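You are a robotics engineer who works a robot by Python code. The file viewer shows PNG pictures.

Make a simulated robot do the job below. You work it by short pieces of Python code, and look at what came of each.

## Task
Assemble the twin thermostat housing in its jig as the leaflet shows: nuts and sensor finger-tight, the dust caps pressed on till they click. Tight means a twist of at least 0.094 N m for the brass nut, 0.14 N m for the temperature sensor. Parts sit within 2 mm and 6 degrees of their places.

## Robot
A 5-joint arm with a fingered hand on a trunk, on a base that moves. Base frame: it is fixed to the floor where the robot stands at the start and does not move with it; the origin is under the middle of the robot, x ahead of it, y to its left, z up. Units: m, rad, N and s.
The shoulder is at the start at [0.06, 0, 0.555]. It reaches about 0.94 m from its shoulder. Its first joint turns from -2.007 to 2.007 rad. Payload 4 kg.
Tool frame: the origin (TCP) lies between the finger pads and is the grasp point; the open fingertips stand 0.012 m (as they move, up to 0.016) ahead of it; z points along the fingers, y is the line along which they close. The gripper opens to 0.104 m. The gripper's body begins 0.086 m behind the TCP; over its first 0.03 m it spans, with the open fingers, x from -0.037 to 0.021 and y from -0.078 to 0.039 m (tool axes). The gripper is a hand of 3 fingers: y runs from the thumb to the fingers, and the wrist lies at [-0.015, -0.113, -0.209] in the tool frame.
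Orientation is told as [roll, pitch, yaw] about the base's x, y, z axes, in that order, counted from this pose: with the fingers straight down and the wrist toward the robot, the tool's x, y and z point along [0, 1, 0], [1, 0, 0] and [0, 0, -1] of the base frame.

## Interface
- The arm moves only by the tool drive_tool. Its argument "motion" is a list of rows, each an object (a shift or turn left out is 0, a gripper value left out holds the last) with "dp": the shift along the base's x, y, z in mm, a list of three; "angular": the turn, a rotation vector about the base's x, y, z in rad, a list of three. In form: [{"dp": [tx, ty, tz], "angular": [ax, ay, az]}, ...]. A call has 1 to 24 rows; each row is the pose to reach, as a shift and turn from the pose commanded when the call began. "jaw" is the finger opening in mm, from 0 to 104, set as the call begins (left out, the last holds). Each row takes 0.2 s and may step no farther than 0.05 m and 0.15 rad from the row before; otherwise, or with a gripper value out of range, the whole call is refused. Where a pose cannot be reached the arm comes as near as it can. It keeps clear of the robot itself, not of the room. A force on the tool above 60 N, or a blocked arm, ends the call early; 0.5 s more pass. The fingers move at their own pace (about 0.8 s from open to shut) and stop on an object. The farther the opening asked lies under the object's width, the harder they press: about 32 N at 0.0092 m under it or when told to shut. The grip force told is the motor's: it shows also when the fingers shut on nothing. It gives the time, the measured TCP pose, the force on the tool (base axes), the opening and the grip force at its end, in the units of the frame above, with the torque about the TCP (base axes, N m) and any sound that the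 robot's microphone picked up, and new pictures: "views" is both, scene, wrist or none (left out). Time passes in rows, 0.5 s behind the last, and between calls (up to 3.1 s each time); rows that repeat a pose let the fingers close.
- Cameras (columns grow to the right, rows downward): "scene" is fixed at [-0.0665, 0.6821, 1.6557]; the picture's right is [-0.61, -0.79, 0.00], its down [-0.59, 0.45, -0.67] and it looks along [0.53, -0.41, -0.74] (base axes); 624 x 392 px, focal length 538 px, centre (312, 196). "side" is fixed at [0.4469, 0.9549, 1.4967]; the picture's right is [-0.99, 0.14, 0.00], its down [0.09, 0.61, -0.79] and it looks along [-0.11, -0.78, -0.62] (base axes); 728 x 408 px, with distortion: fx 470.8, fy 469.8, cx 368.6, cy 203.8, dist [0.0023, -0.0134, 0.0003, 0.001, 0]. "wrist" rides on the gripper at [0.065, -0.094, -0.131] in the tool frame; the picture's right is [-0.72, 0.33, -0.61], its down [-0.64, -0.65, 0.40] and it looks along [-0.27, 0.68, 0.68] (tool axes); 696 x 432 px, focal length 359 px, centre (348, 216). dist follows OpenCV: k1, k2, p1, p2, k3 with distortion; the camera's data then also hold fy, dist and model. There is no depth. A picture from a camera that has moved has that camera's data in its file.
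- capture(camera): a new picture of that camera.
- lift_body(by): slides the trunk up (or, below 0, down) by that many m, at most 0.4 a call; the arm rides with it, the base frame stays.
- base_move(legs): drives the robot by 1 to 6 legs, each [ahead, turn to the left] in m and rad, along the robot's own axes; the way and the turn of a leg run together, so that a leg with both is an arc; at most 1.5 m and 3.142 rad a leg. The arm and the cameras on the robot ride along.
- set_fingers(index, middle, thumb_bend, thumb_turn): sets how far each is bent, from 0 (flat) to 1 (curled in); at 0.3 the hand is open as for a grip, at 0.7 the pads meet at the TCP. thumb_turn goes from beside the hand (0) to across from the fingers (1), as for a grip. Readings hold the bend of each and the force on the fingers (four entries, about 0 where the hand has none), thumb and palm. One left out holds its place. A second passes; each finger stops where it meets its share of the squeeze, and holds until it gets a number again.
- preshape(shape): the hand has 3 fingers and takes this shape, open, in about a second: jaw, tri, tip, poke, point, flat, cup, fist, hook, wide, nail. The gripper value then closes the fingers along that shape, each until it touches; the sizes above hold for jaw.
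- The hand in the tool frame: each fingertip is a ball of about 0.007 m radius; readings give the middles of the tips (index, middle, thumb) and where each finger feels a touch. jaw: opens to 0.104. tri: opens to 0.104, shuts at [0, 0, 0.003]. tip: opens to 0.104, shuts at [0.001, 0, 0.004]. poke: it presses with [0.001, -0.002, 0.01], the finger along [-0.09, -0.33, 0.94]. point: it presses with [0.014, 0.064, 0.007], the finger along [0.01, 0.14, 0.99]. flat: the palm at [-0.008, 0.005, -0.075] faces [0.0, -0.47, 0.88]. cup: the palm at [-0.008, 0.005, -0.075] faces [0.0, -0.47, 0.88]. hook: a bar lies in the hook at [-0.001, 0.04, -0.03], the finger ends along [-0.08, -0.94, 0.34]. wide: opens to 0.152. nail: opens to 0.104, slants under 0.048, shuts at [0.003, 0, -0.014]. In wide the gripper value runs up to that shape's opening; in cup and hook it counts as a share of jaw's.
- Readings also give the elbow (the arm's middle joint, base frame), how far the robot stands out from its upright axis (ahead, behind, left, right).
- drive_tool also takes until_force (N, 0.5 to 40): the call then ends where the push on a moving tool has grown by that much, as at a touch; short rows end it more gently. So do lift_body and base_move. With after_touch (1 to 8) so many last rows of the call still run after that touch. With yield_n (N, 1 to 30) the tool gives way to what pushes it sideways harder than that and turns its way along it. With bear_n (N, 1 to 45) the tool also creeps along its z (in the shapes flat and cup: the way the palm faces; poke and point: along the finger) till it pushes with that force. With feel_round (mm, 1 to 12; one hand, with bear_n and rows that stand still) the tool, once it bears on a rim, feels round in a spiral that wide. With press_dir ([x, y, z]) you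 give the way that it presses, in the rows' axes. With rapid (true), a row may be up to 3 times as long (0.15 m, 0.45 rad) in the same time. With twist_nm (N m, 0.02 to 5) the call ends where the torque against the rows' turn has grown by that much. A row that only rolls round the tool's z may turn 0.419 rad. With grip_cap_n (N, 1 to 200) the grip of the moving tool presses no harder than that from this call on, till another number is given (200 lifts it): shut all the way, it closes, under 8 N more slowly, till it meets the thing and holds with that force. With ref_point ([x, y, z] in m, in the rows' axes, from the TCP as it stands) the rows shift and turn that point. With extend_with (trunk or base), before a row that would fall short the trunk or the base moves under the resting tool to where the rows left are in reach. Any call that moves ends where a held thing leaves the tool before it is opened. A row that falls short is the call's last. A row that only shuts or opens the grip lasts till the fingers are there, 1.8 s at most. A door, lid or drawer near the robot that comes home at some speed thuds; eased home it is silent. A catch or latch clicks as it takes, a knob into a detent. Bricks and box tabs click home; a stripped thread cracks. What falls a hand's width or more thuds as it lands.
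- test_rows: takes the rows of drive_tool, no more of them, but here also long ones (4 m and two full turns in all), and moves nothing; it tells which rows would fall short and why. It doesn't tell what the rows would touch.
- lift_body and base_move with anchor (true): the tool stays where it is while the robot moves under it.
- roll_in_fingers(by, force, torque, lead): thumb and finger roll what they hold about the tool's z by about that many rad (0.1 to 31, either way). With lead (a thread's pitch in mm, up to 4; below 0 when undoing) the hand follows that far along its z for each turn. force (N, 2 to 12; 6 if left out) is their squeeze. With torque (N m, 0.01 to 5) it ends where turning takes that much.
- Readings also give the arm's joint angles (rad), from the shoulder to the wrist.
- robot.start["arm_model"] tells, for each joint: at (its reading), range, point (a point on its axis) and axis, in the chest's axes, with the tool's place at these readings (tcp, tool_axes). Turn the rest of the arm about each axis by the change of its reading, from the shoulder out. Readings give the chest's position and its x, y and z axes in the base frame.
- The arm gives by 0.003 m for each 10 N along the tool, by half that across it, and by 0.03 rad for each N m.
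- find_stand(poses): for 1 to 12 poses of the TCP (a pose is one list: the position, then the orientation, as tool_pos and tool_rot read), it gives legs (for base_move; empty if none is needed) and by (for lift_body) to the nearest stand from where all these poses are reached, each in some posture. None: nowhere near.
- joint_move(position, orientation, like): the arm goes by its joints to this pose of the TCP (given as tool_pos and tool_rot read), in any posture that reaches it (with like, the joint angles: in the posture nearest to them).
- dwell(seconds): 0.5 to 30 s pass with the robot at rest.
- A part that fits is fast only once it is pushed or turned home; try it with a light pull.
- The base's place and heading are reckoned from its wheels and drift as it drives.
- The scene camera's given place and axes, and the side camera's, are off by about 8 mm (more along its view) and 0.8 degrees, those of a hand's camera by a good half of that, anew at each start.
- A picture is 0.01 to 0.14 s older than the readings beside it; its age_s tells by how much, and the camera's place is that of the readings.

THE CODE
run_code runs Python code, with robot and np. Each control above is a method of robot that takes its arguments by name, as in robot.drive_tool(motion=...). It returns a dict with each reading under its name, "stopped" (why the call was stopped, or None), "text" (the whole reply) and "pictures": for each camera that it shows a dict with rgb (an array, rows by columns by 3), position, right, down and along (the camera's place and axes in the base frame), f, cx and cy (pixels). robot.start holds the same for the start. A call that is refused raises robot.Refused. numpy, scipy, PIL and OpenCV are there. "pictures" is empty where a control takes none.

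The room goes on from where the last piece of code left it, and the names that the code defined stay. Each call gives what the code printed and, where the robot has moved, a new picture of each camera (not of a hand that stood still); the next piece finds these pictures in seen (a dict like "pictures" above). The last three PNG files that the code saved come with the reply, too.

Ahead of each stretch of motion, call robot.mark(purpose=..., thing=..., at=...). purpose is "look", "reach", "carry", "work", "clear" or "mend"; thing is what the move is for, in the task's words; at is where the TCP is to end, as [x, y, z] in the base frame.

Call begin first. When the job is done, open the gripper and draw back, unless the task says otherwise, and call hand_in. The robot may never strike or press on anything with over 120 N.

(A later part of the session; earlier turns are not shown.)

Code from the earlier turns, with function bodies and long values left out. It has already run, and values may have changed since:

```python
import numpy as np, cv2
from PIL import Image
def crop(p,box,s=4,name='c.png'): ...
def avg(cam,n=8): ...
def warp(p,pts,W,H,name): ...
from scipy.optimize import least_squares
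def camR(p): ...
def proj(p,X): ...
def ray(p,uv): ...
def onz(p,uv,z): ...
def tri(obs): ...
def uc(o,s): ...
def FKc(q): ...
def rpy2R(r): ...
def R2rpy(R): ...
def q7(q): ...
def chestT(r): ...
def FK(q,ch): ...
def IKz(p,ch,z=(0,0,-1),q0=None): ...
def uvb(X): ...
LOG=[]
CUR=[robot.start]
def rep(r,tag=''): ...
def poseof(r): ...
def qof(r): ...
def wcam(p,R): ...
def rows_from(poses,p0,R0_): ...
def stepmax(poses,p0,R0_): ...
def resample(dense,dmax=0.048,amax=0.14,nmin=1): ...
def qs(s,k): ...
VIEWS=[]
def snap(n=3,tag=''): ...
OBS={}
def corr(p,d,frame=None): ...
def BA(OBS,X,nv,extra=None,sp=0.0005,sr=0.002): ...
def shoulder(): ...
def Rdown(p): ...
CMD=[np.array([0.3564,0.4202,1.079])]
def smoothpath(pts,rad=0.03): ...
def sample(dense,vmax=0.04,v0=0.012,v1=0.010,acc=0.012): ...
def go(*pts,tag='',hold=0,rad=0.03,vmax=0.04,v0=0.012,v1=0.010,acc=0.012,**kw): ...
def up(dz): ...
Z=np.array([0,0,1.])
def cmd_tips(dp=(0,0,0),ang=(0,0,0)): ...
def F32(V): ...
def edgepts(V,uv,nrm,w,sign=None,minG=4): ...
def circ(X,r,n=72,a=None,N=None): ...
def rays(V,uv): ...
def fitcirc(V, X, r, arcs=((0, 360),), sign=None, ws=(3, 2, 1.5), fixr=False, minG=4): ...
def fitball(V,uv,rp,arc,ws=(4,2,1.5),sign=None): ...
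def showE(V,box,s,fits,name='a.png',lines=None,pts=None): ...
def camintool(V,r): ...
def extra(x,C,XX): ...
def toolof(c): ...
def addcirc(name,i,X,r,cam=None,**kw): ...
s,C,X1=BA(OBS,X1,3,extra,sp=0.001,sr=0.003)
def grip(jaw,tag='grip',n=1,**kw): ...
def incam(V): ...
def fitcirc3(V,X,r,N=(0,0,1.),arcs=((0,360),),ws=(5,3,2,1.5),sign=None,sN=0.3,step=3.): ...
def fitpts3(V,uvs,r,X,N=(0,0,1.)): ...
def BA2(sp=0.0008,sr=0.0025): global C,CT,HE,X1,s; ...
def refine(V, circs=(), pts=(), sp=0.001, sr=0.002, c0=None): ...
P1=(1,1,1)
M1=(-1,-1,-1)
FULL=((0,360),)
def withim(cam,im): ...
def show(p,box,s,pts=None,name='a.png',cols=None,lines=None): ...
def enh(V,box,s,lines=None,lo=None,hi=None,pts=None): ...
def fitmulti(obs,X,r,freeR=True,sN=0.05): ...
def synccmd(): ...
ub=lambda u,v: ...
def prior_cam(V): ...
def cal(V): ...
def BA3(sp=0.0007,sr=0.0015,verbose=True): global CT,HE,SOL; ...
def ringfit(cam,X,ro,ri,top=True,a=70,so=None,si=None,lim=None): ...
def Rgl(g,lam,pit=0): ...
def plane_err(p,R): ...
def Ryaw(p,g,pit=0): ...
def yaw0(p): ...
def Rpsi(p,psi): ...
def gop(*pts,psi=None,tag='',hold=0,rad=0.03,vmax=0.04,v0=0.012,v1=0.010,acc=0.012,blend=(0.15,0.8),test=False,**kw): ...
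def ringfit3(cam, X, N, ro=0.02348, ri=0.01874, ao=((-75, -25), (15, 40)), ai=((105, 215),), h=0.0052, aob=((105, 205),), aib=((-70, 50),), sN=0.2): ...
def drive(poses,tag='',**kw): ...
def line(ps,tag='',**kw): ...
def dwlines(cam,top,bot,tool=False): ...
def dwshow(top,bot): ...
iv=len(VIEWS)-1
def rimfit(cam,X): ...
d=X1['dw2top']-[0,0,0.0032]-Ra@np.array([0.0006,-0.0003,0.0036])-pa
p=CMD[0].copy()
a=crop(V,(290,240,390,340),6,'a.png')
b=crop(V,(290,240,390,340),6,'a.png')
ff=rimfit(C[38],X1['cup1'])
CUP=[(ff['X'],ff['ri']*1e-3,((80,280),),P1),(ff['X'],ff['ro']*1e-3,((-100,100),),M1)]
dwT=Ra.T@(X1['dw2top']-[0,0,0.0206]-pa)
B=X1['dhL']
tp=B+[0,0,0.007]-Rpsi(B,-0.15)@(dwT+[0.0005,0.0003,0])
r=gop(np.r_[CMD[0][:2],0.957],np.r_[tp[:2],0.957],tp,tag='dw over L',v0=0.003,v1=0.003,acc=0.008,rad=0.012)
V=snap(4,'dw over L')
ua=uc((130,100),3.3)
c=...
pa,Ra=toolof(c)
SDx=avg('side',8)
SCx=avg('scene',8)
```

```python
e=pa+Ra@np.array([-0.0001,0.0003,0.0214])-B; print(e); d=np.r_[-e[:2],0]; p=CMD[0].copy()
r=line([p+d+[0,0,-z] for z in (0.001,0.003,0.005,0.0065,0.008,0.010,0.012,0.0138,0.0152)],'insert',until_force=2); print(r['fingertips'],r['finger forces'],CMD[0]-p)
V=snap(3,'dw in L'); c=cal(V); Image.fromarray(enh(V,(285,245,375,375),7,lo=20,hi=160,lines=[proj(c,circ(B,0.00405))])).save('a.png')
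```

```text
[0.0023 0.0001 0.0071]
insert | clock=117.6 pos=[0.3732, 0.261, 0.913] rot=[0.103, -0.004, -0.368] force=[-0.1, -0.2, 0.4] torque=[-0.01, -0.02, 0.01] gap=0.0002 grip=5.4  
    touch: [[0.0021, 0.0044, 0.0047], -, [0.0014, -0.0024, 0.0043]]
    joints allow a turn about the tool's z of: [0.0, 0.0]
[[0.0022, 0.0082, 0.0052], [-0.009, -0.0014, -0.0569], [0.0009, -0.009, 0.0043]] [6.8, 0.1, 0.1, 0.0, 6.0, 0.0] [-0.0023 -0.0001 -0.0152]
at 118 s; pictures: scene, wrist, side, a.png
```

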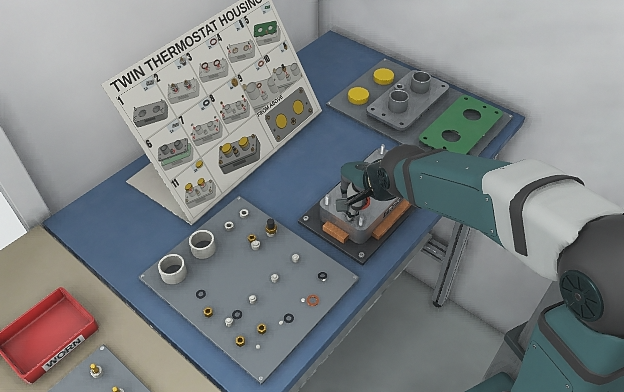

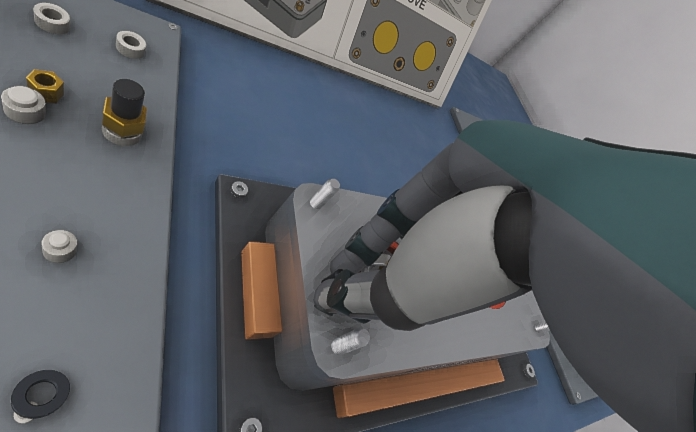

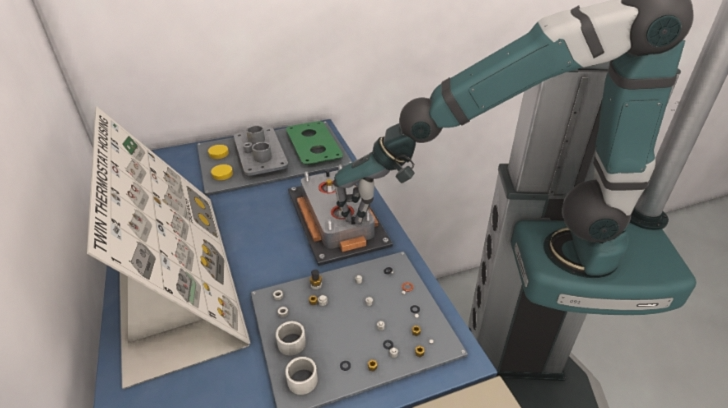

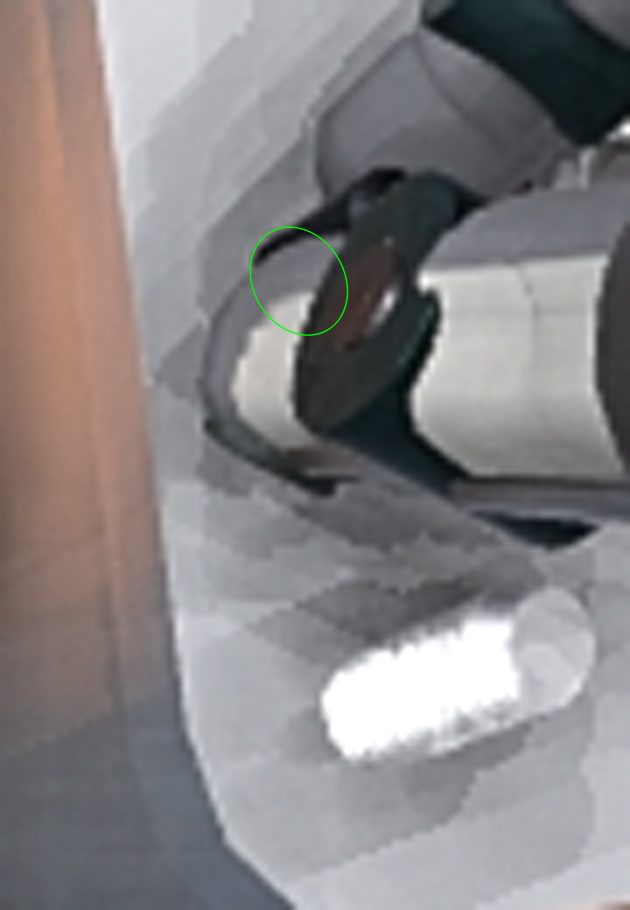

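```python
p=CMD[0].copy(); r=line([p-[0,0,0.0007],p-[0,0,0.0012]],'home'); print(r['finger forces'])
robot.mark(purpose='clear',thing='dowel pin',at=list(map(float,up(0.06))))
r=grip(15,'release')
r=gop(np.r_[CMD[0][:2],0.975],psi=0,tag='rise',v0=0.005,v1=0.015,vmax=0.025,acc=0.008,blend=(0.5,1.0),grip_cap_n=30)
V=snap(3,'dowels in'); c=cal(V)
show(c,(180,180,480,432),4,None,'a.png',lines=[proj(c,circ(X1[k]+[0,0,0.0127],0.00355)) for k in('dhL','dhR')])
SDx=avg('side',4); crop(SDx,(190,105,400,265),6,'b.png');
```

```text
home | clock=118.2 pos=[0.3725, 0.2616, 0.9123] rot=[0.103, -0.004, -0.368] force=[-0.1, 0.9, 3.7] torque=[0.02, -0.03, 0.02] gap=0.0002 grip=4.7  
    touch: [[0.0015, 0.0037, 0.0045], -, [0.001, -0.0045, 0.005]]
    joints allow a turn about the tool's z of: [0.0, 0.0]
[6.9, 0.0, 0.0, 0.0, 7.4, 0.0]
release | clock=119.5 pos=[0.3736, 0.2615, 0.9124] rot=[0.103, -0.004, -0.368] force=[-0.2, 0.3, 0.8] torque=[0.03, 0.0, -0.02] gap=0.0204 grip=4.7  
    mean force: [0.13, 0.16, 2.03]
    touch: [[0.0031, 0.0163, 0.0121], -, -]
    joints allow a turn about the tool's z of: [0.0, 0.0]
   tips [[-0.0002, 0.0162, 0.0036], [-0.009, -0.004, -0.0481], [-0.0002, -0.0159, 0.0026]] ff [0.5, 0.0, 0.0, 0.0, 0.1, 0.0]
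rise | clock=120.8 pos=[0.3726, 0.2617, 0.9757] rot=[0.0, -0.005, -0.224] force=[-0.5, -0.7, 0.2] torque=[0.0, 0.02, -0.02] gap=0.0141 grip=1.2  
    joints allow a turn about the tool's z of: [0.0, 0.0]
at 121 s; pictures: scene, wrist, side, a.png, b.png
```

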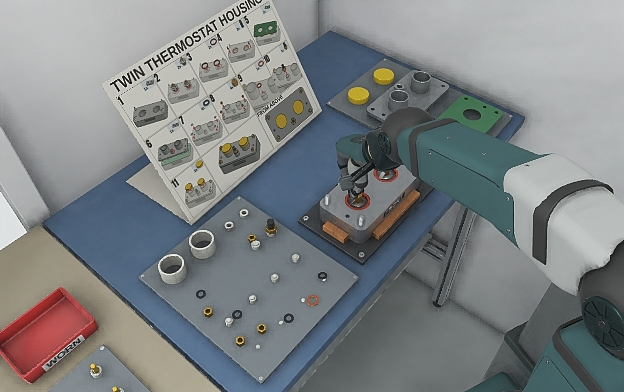

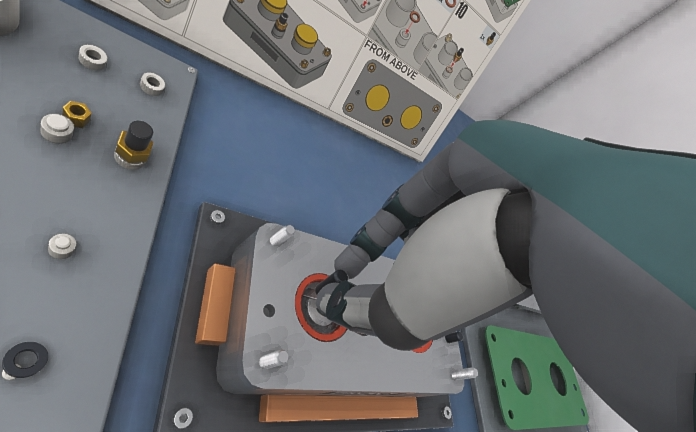

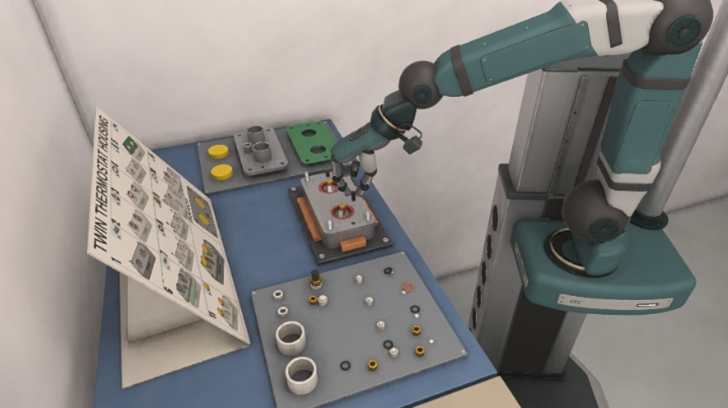

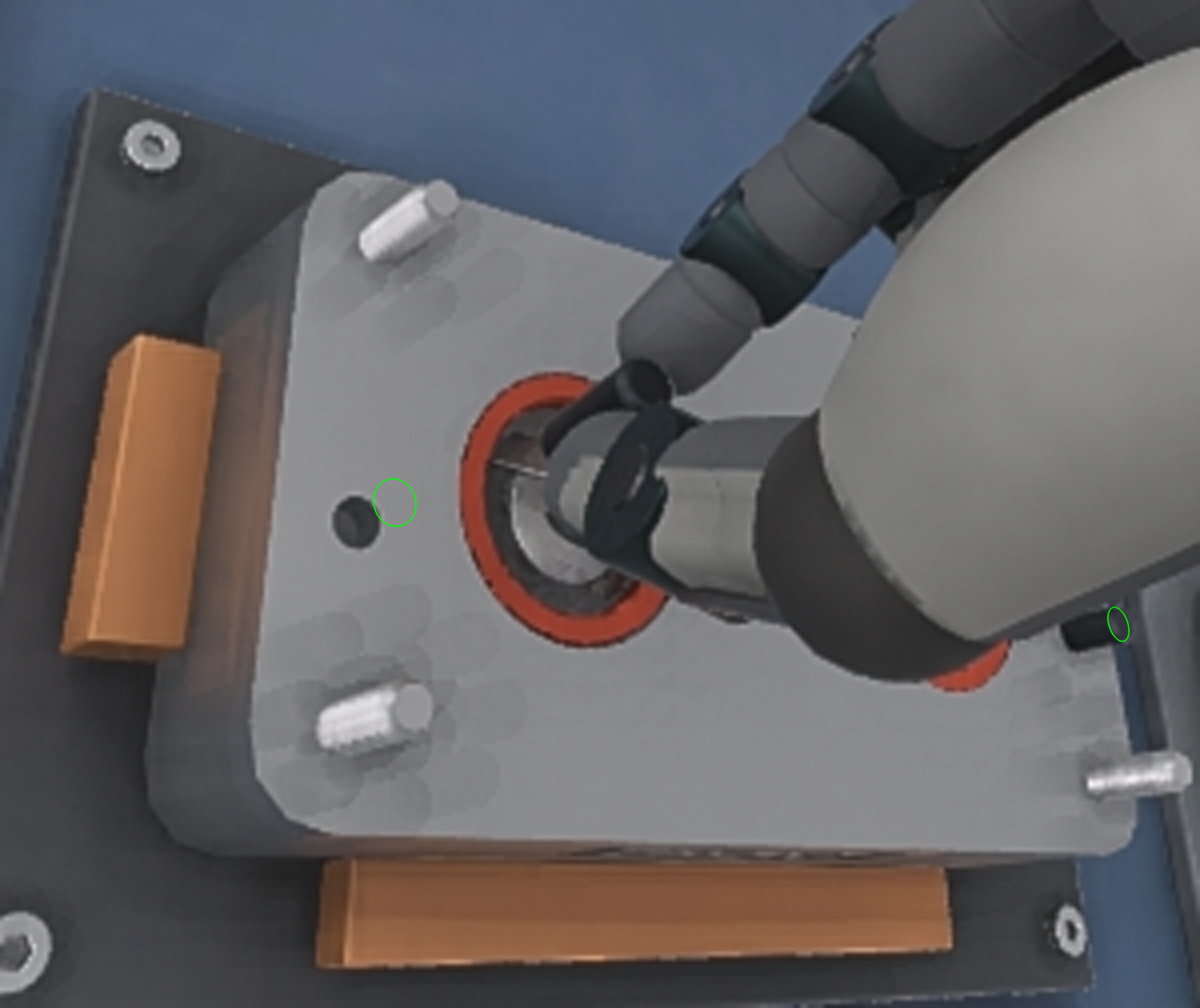

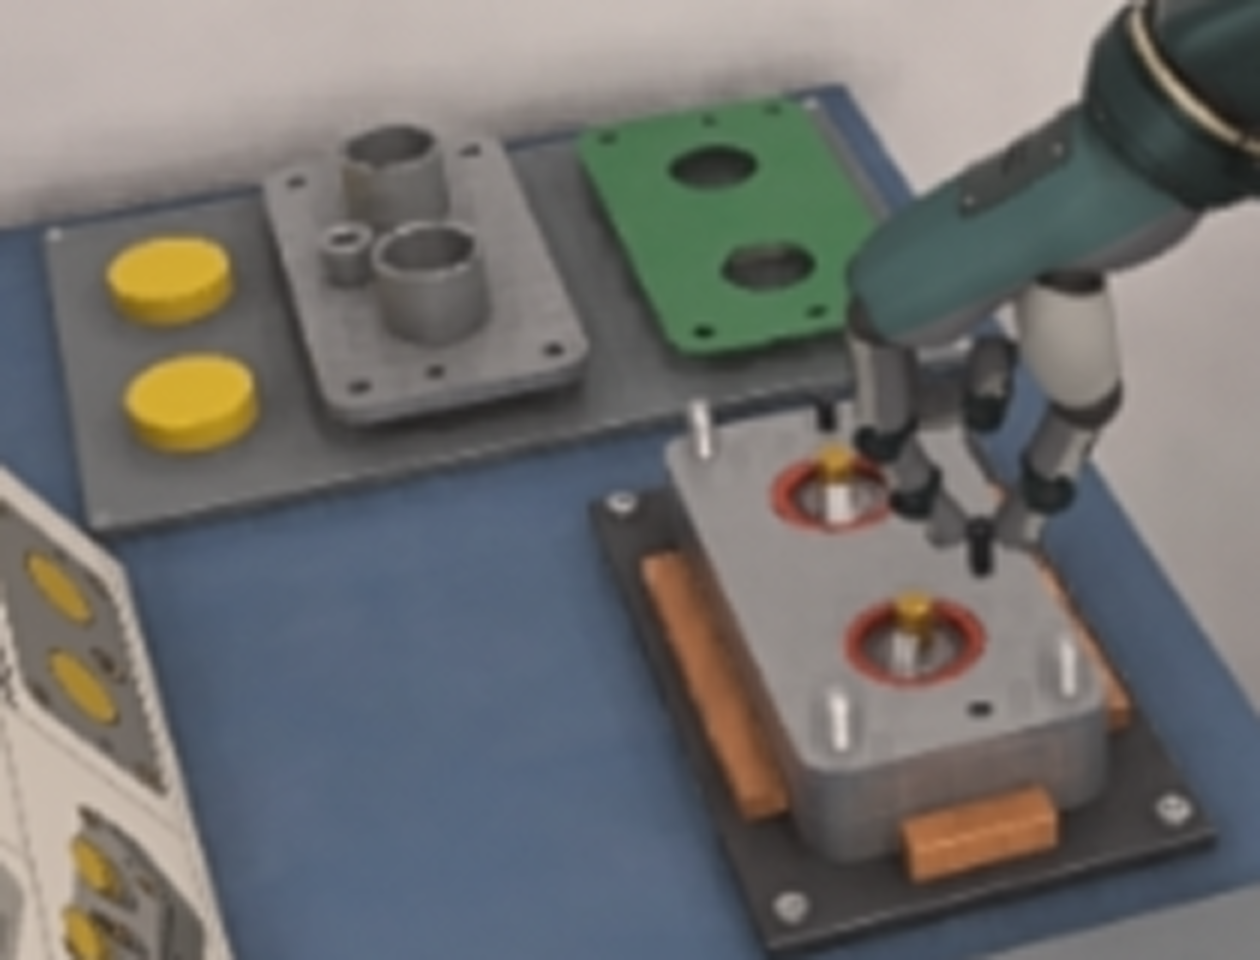

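```python
print(LOG[-1][1]['text']); print(LOG[-2][1]['text'])
for t,r_ in LOG:
    if t in('down','hover dw2','hover dw1','release'): print(t,r_['finger_gap'],r_['grasp_force'],r_['fingertips'][0],r_['fingertips'][2],r_['bend'])
pa,Ra=toolof(c); sd=withim('side',SDx); sc=withim('scene',avg('scene',4))
dwshow([0.0028,0.0003,0.002],[0.0002,0.0,0.0215])
```

```text
clock: 120.8
tool_pos: [0.3726, 0.2617, 0.9757]
tool_rot: [0.0, -0.005, -0.224]
contact_force: [-0.5, -0.7, 0.2]
ft_torque: [0.0, 0.02, -0.02]
finger_gap: 0.0141
grasp_force: 1.2
shape: tip
bend: [0.68, 0.98, 0.65, 1.0]
finger forces: [0.3, 0.0, 0.1, 0.0, 0.2, 0.0]
fingertips: [[0.0008, 0.01, 0.0025], [-0.0081, -0.0037, -0.0555], [0.0002, -0.0117, 0.0025]]
joint angles: [1.627, -0.126, 0.0, 2.115, 0.0, 0.503, 0.003]
elbow: [-0.0739, 0.3441, 1.2942]
joints allow a turn about the tool's z of: [0.0, 0.0]
trunk travel left (down, up): [-0.466, 0.524]
robot x, y, heading: [-0.0791, 0.287, 1.404]
stands out: [0.286, 0.286, 0.326, 0.49]
chest position: [-0.0779, 0.2868, 0.9539]
chest axes: [[0.1636, 0.9865, 0.0], [-0.9865, 0.1636, 0.0], [0.0, 0.0, 1.0]]
clock: 119.5
tool_pos: [0.3736, 0.2615, 0.9124]
tool_rot: [0.103, -0.004, -0.368]
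contact_force: [-0.2, 0.3, 0.8]
mean force: [0.13, 0.16, 2.03]
ft_torque: [0.03, 0.0, -0.02]
finger_gap: 0.0204
grasp_force: 4.7
shape: tip
bend: [0.63, 0.94, 0.62, 1.0]
finger forces: [0.5, 0.0, 0.0, 0.0, 0.1, 0.0]
fingertips: [[-0.0002, 0.0162, 0.0036], [-0.009, -0.004, -0.0481], [-0.0002, -0.0159, 0.0026]]
touch: [[0.0031, 0.0163, 0.0121], -, -]
joint angles: [1.639, -0.051, 0.0, 2.241, 0.0, 0.295, 0.169]
elbow: [-0.05, 0.3387, 1.2946]
joints allow a turn about the tool's z of: [0.0, 0.0]
trunk travel left (down, up): [-0.466, 0.524]
robot x, y, heading: [-0.0791, 0.287, 1.404]
stands out: [0.286, 0.286, 0.326, 0.492]
chest position: [-0.0778, 0.2868, 0.9538]
chest axes: [[0.1636, 0.9865, 0.0], [-0.9865, 0.1636, 0.0], [0.0, 0.0, 1.0]]
down 0.0301 0.1 [0.0067, 0.022, 0.004] [-0.0007, -0.0236, 0.0024] [0.59, 0.59, 0.59, 1.0]
release 0.026 0.1 [0.0057, 0.0196, 0.0047] [-0.0007, -0.021, 0.0021] [0.6, 0.6, 0.6, 1.0]
down 0.0253 0.0 [0.0015, 0.0195, 0.0044] [-0.0001, -0.0208, 0.0027] [0.59, 0.93, 0.6, 1.0]
release 0.0208 0.1 [-0.0003, 0.0172, 0.0045] [0.0003, -0.019, 0.0028] [0.6, 0.94, 0.62, 1.0]
down 0.0496 0.1 [0.0009, 0.0322, -0.0133] [0.0005, -0.0321, -0.013] [0.59, 0.93, 0.38, 1.0]
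release 0.0486 0.0 [0.0012, 0.0313, -0.0147] [0.0011, -0.031, -0.0145] [0.6, 1.0, 0.39, 1.0]
down 0.0493 0.1 [0.0013, 0.0318, -0.0134] [0.0015, -0.0331, -0.0137] [0.59, 0.93, 0.38, 1.0]
release 0.0491 0.0 [0.0013, 0.0306, -0.0128] [0.001, -0.032, -0.0142] [0.59, 0.94, 0.38, 1.0]
hover dw1 0.0196 0.1 [-0.0003, 0.0179, 0.0038] [-0.0005, -0.0182, 0.003] [0.62, 0.93, 0.63, 1.0]
down 0.0153 0.0 [0.0003, 0.016, 0.0043] [-0.0005, -0.0182, 0.003] [0.62, 0.93, 0.63, 1.0]
release 0.0161 0.0 [0.0001, 0.0139, 0.0038] [-0.0008, -0.0151, 0.0026] [0.64, 0.93, 0.63, 1.0]
hover dw2 0.0204 0.1 [0.0005, 0.0168, 0.0041] [0.0006, -0.0174, 0.0032] [0.62, 0.93, 0.62, 1.0]
down 0.0116 0.0 [-0.0005, 0.0143, 0.004] [-0.0004, -0.0163, 0.0026] [0.63, 0.93, 0.65, 1.0]
release 0.0204 4.7 [-0.0002, 0.0162, 0.0036] [-0.0002, -0.0159, 0.0026] [0.63, 0.94, 0.62, 1.0]
at 121 s; pictures: a.png
```

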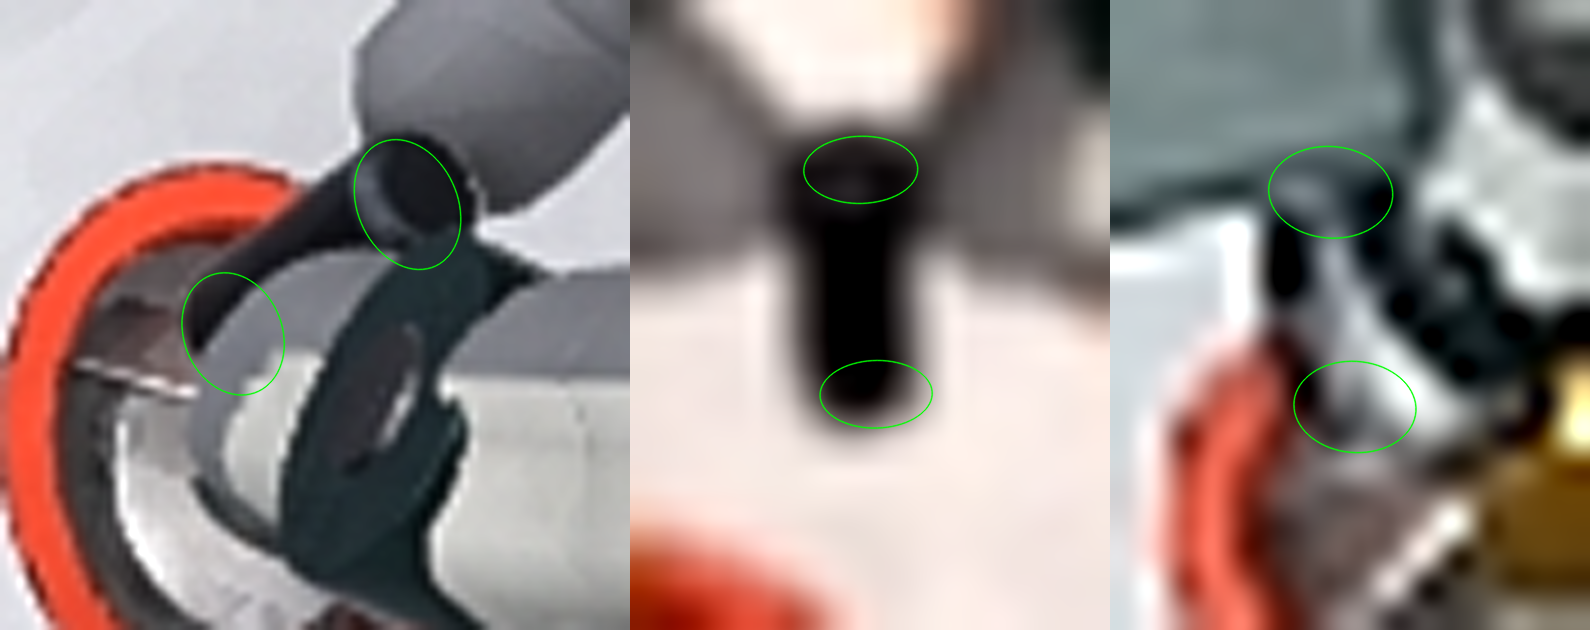

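```python
robot.mark(purpose='mend',thing='dowel pin',at=[0.3745,0.2625,0.913])
r=grip(0,n=1,grip_cap_n=4.5)
tp=np.array([0.3727,0.2622,0.928])
r=gop(tp,psi=-0.15,tag='dw over L',v0=0.006,v1=0.003,acc=0.005,vmax=0.015,blend=(0,0.7)); print(CMD[0],r['fingertips'],r['finger forces'])
V=snap(4,'dw over L'); c=cal(V)
show(c,(200,170,400,390),5,proj(c,np.array([X1[k] for k in('studFL','studNL','studFR','studNR','dhL','dhR','jigFL')])),'b.png');
c=refine(V,[(X1['dhL'],0.00405,((110,260),),P1)],[],sp=0.001,sr=0.001); pa,Ra=toolof(c)
SDx=avg('side',8); SCx=avg('scene',8); sd=withim('side',SDx); sc=withim('scene',SCx)
dwshow([0.0028,0.0003,0.002],[0.0002,0.0005,0.0215])
```

```text
grip | clock=122.1 pos=[0.3726, 0.2618, 0.9754] rot=[0.002, -0.005, -0.225] force=[0.1, -0.8, -0.2] torque=[0.02, -0.04, 0.01] gap=0.0 grip=4.3  
    mean force: [0.4, -0.06, -0.21]
    joints allow a turn about the tool's z of: [0.0, 0.0]
   tips [[0.0014, 0.0052, 0.0043], [-0.0088, -0.0038, -0.0503], [0.0003, -0.0069, 0.0031]] ff [0.0, 0.0, 0.0, 0.1, 0.0, 0.1]
dw over L | clock=123.7 pos=[0.3723, 0.2621, 0.9273] rot=[0.104, -0.001, -0.371] force=[0.1, 0.4, -0.3] torque=[-0.03, 0.01, -0.02] gap=0.0 grip=4.8  
    joints allow a turn about the tool's z of: [0.0, 0.0]
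[0.3727 0.2622 0.928 ] [[0.0014, 0.0052, 0.0043], [-0.0088, -0.0038, -0.0503], [-0.0005, -0.0056, 0.0044]] [0.0, 0.0, 0.0, 0.0, 0.0, 0.0]
at 126 s; pictures: scene, wrist, side, b.png, a.png
```

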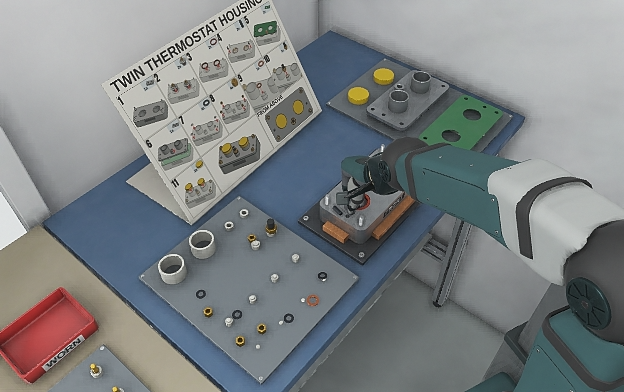

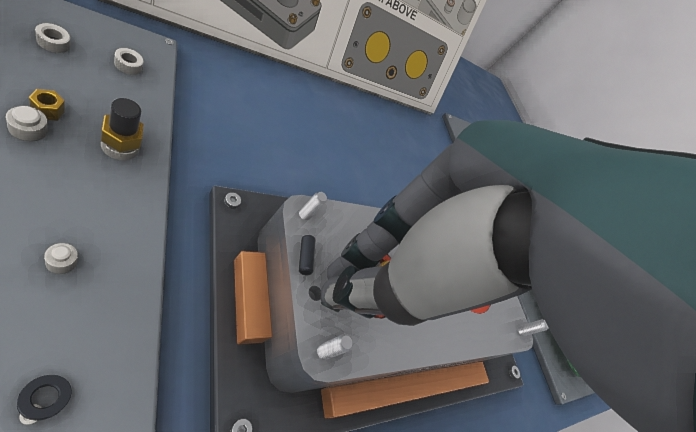

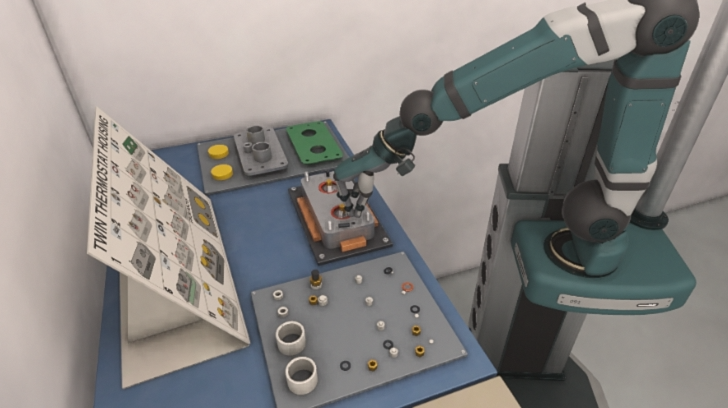

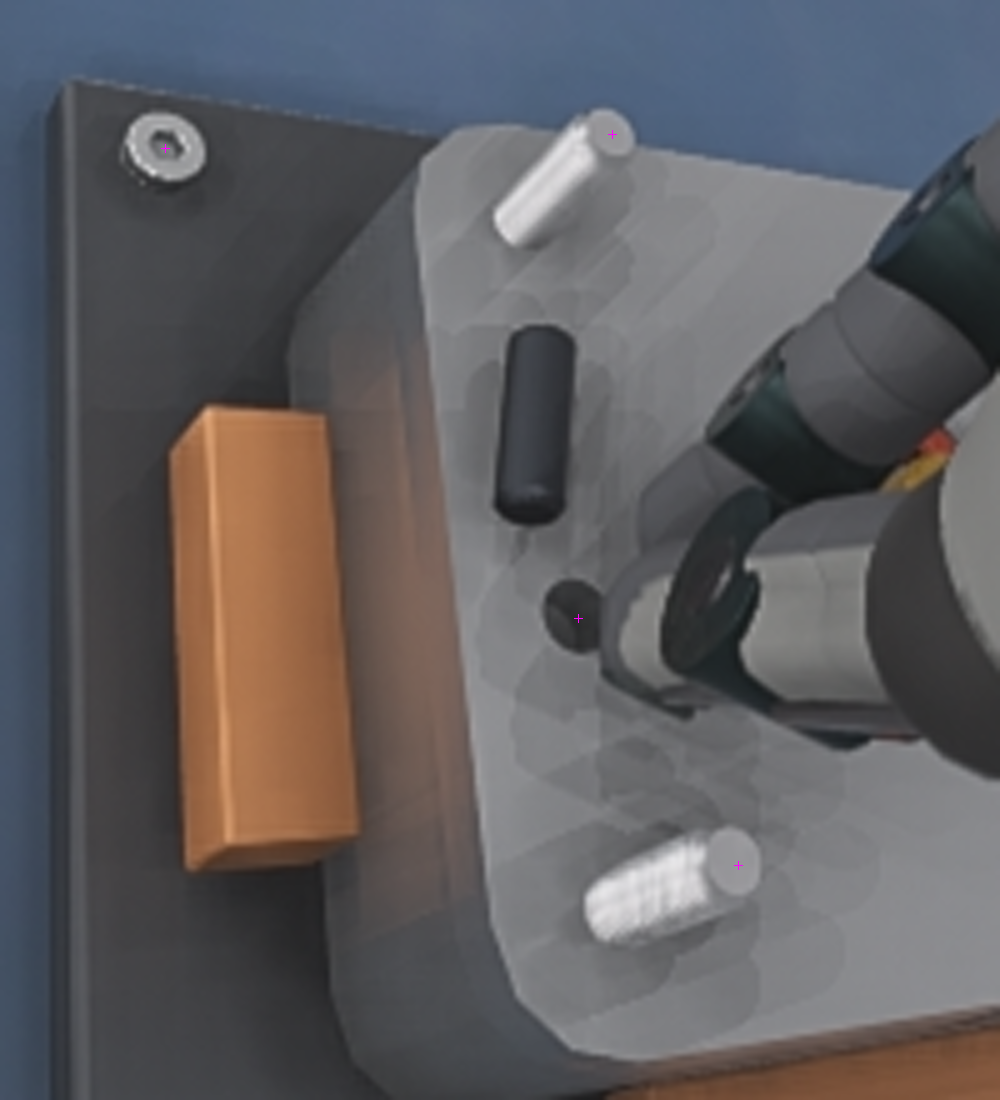

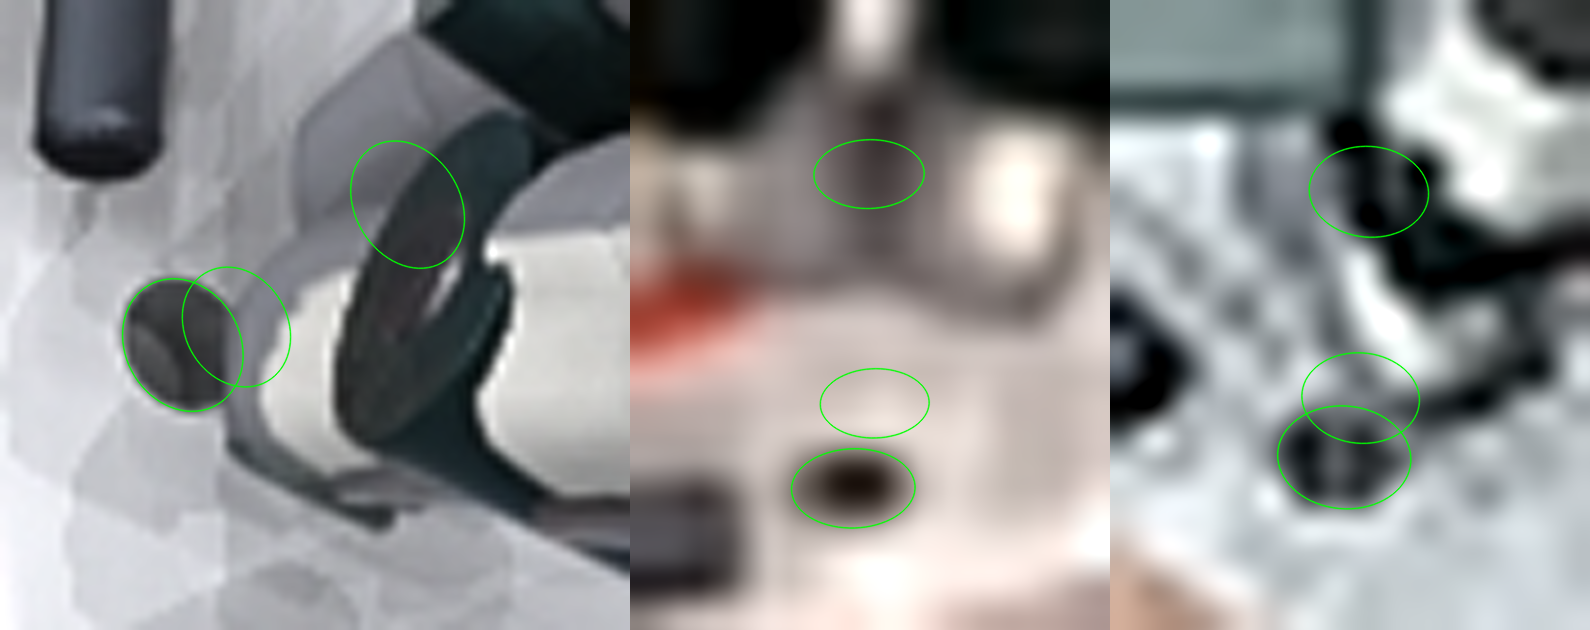

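```python
ua=uc((200,170),5); V=snap(4,'dowel lying')
c=refine(V,[(X1['dhL'],0.00405,((90,270),),P1)],[(X1['studFL'],ua(610,133)),(X1['studNL'],ua(734,861)),(X1['jigFL'],ua(166,148))],sp=0.001,sr=0.001); pa,Ra=toolof(c); print(c['dx'],c['res'],pa)
ZH=X1['dhL'][2]
def cyl_lines(cam,Xc,ang,L=0.0206,r=0.00355):
    a=np.array([np.cos(ang),np.sin(ang),0]); b=np.array([-a[1],a[0],0]); t=np.linspace(0,2*np.pi,40)
    return [proj(cam,Xc+a*s_*L/2+r*(np.cos(t)[:,None]*b+np.sin(t)[:,None]*Z)) for s_ in(-1,1)]
def cyl_hull(cam,Xc,ang,L=0.0206,r=0.00355,ch=0.0006):
    P_=np.vstack(cyl_lines(cam,Xc,ang,L,r-ch)+cyl_lines(cam,Xc,ang,L-2*ch,r)); h=cv2.convexHull(P_.astype(np.float32))[:,0]; return h
def fit_lying(cam,Xc,ang,L=0.0206):
    x=np.array([Xc[0]*1e3,Xc[1]*1e3,ang*10,L*1e3]); z=Xc[2]
    for w in (4,2,1.5):
        h=cyl_hull(cam,np.r_[x[:2]*1e-3,z],x[2]/10,x[3]*1e-3).astype(float); h=np.vstack([h,h[:1]]); s_=np.r_[0,np.cumsum(np.linalg.norm(np.diff(h,axis=0),axis=1))]; g=np.arange(0,s_[-1],1.0)
        uv=np.c_[np.interp(g,s_,h[:,0]),np.interp(g,s_,h[:,1])]; tg=np.roll(uv,-1,0)-np.roll(uv,1,0); n=np.c_[tg[:,1],-tg[:,0]]; n/=np.linalg.norm(n,axis=1)[:,None]; n*=np.sign(((uv-uv.mean(0))*n).sum(1))[:,None]
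        E,ok=edgepts(cam,uv,n,w,P1); E=E[ok]
        f=lambda x:np.array([cv2.pointPolygonTest(hh,(float(u),float(v)),True) for hh in [cyl_hull(cam,np.r_[x[:2]*1e-3,z],x[2]/10,x[3]*1e-3)] for u,v in E])
        so=least_squares(f,x,loss='cauchy',f_scale=0.3,diff_step=None,jac=lambda x:np.stack([(f(x+e)-f(x-e))/0.1 for e in np.eye(4)*0.05],1)); x=so.x
    Xc=np.r_[x[:2]*1e-3,z]; h=cyl_hull(cam,Xc,x[2]/10,x[3]*1e-3); return dict(X=Xc,ang=x[2]/10,L=x[3],E=E,uv=proj(cam,Xc)[0],hull=np.vstack([h,h[:1]]),mad=np.median(abs(so.fun)))
A_,B_=onz(c,ua(530,497),ZH+0.00355),onz(c,ua(543,345),ZH+0.00355)
DL=fit_lying(c,(A_+B_)/2,np.arctan2(*(B_-A_)[[1,0]])); print(DL['X'],np.degrees(DL['ang']),DL['L'],DL['mad'])
HC=np.mean([X1[k] for k in('studFL','studNL','studFR','studNR')],0); vv=X1['studFL']+X1['studNL']-X1['studFR']-X1['studNR']; HA=np.arctan2(vv[1],vv[0])-np.pi/2; print(HC,np.degrees(HA))
def hs(X): d=np.array(X)[:2]-HC[:2]; return np.round(np.array([d@[np.cos(HA),np.sin(HA)],d@[-np.sin(HA),np.cos(HA)]])*1e3,1)
for k in('studFL','studNL','studFR','studNR','dhL','dhR','boreL','boreR'): print(k,hs(X1[k]))
print('dowel',hs(DL['X'])); print('edges',[hs(onz(c,ua(*p),ZH)) for p in [(418,230),(450,560),(485,880),(700,1058),(950,1017),(700,157),(880,186)]])
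showE(c,(280,185,360,310),8,[DL],'a.png',lines=[DL['hull']])
```

```text
[-0.0004  0.      0.0005  0.0001 -0.      0.    ] 0.22504470004738125 [0.3724 0.2627 0.9283]
[0.3947 0.2726 0.9025] 0.8126639136677616 21.871090115487362 0.2943485011244164
[0.4046 0.1813 0.9212] 13.724522123333875
studFL [38.9 87.7]
studNL [-38.9  87.6]
studFR [ 38.7 -87.6]
studNR [-38.7 -87.7]
dhL [-8.6 87.4]
dhR [ -8.5 -88.9]
boreL [ 0.5 45.3]
boreR [  0.5 -46.6]
dowel [12.1 91. ]
edges [array([ 36.9, 101.1]), array([ -2.6, 101.6]), array([-34.7, 101.6]), array([-53.2,  80.5]), array([-53.2,  48.1]), array([53.6, 59.1]), array([53.9, 28.6])]
at 129 s; pictures: a.png
```

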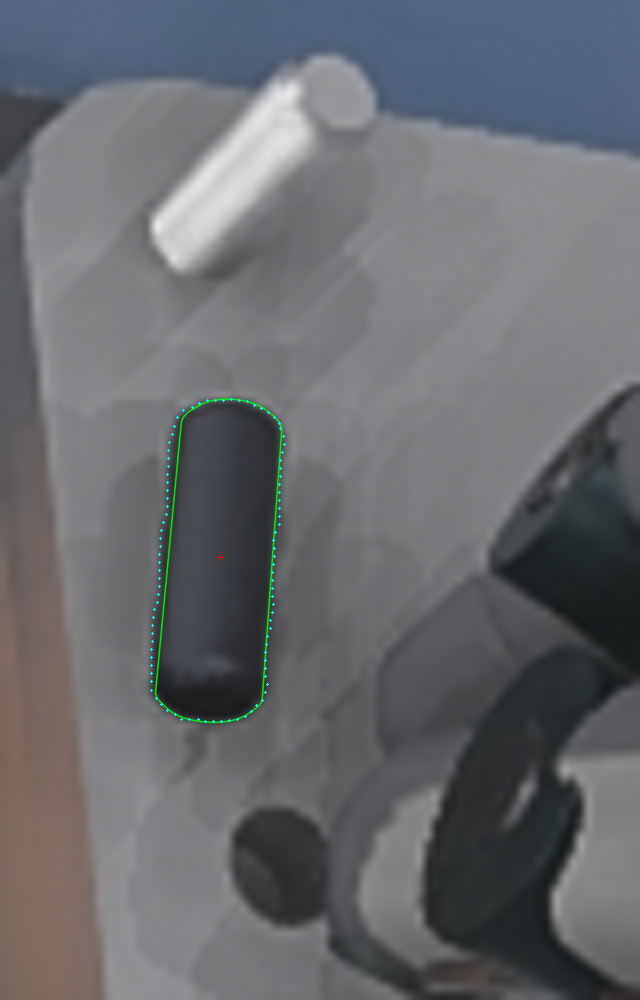

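```python
import inspect
w=robot.capture(camera='wrist'); s=robot.capture(camera='scene'); d=robot.capture(camera='side')
print(w.keys())
print(w['text'])
from PIL import Image
for nm,r_ in (('wrist',w),('scene',s),('side',d)):
    im=Image.fromarray(r_['pictures'][nm]['rgb']); im=im.resize((im.width*2,im.height*2),Image.LANCZOS); im.save(f'/tmp/now_{nm}.png')
```

```text
dict_keys(['stopped', 'text', 'taken', 'pictures'])
taken
at 131 s; pictures: now_wrist.png, now_scene.png, now_side.png
```

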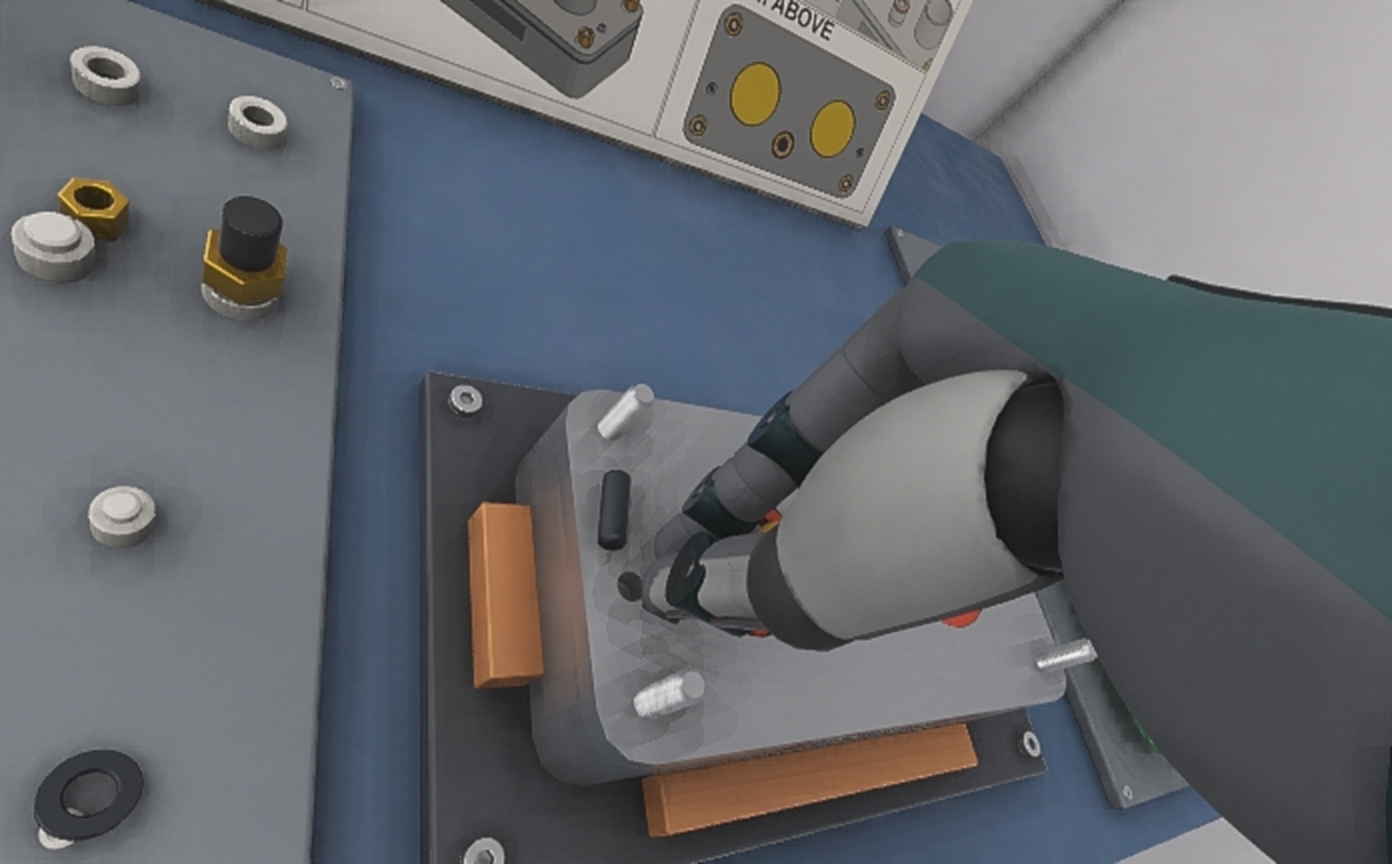

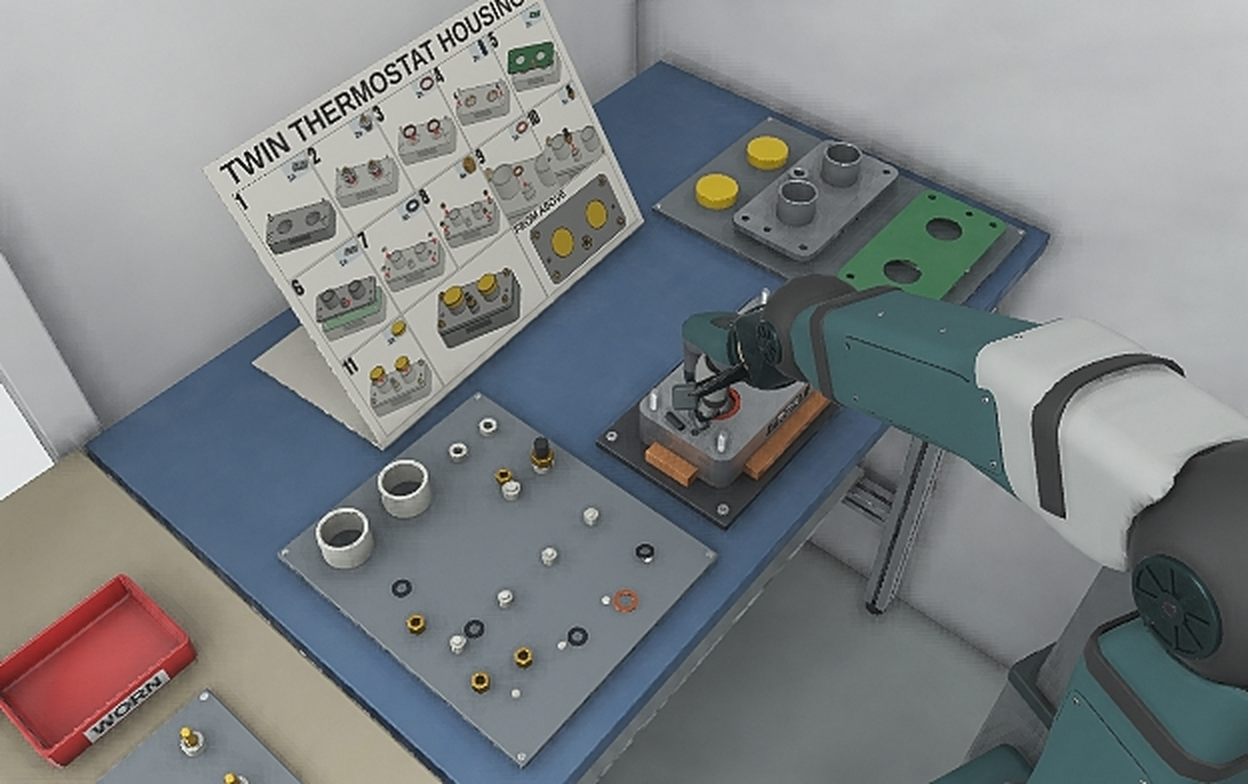

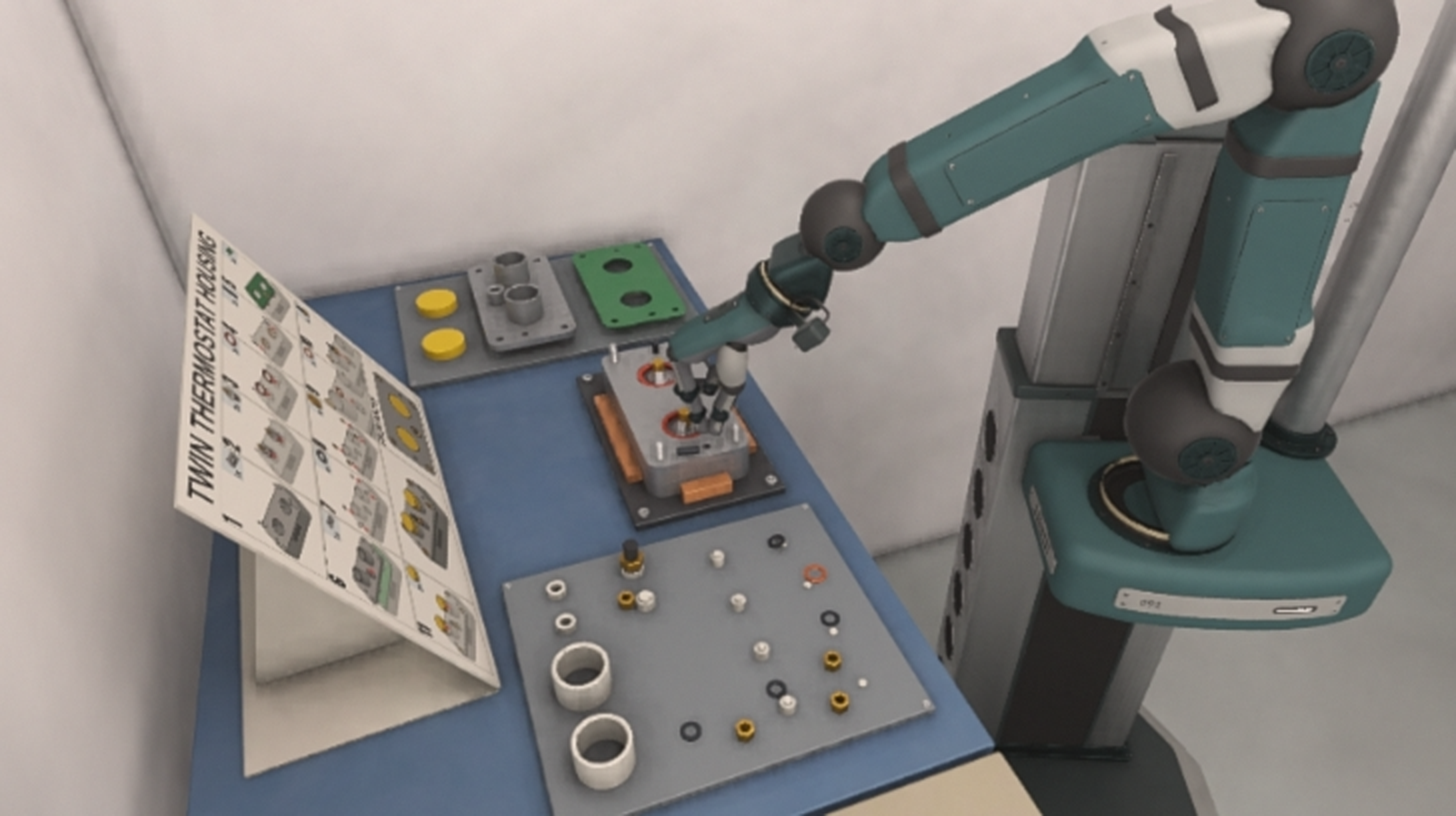

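```python
print(DL['X'],np.degrees(DL['ang']),DL['L'])
Vo=VIEWS[-1]
V=snap(8,'dl2')
pa=proj(c,DL['X'])[0]; print(pa, c.get('dx'))
c2=dict(c); c2['rgb']=V['rgb']; c2['f32']=V['f32']
D2=fit_lying(c2,DL['X'],DL['ang'],L=DL['L']*1e-3); print(D2['X'],np.degrees(D2['ang']),D2['L'],D2['mad'])
box=(280,180,380,320)
a=enh(Vo,box,7,lines=[DL['hull']]); b=enh(V,box,7,lines=[D2['hull']])
Image.fromarray(np.hstack([a,b])).save('a.png')
print(CUR[0]['text'])
```

```text
[0.3947 0.2726 0.9025] 0.8126639136677616 21.871090115487362
[307.5729 254.7101] [-0.0004  0.      0.0005  0.0001 -0.      0.    ]
[0.3947 0.2726 0.9025] 0.8149238980108209 21.866223242940325 0.28237036396846077
clock: 123.7
tool_pos: [0.3723, 0.2621, 0.9273]
tool_rot: [0.104, -0.001, -0.371]
contact_force: [0.1, 0.4, -0.3]
ft_torque: [-0.03, 0.01, -0.02]
finger_gap: 0.0
grasp_force: 4.8
shape: tip
bend: [0.67, 0.95, 0.7, 1.0]
finger forces: [0.0, 0.0, 0.0, 0.0, 0.0, 0.0]
fingertips: [[0.0014, 0.0052, 0.0043], [-0.0088, -0.0038, -0.0503], [-0.0005, -0.0056, 0.0044]]
joint angles: [1.639, -0.075, 0.0, 2.217, 0.0, 0.347, 0.173]
elbow: [-0.0549, 0.3431, 1.2942]
joints allow a turn about the tool's z of: [0.0, 0.0]
trunk travel left (down, up): [-0.466, 0.524]
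robot x, y, heading: [-0.0791, 0.287, 1.404]
stands out: [0.286, 0.286, 0.326, 0.49]
chest position: [-0.0779, 0.2868, 0.9539]
chest axes: [[0.1636, 0.9865, 0.0], [-0.9865, 0.1636, -0.0001], [-0.0001, 0.0, 1.0]]
at 134 s; pictures: a.png
```

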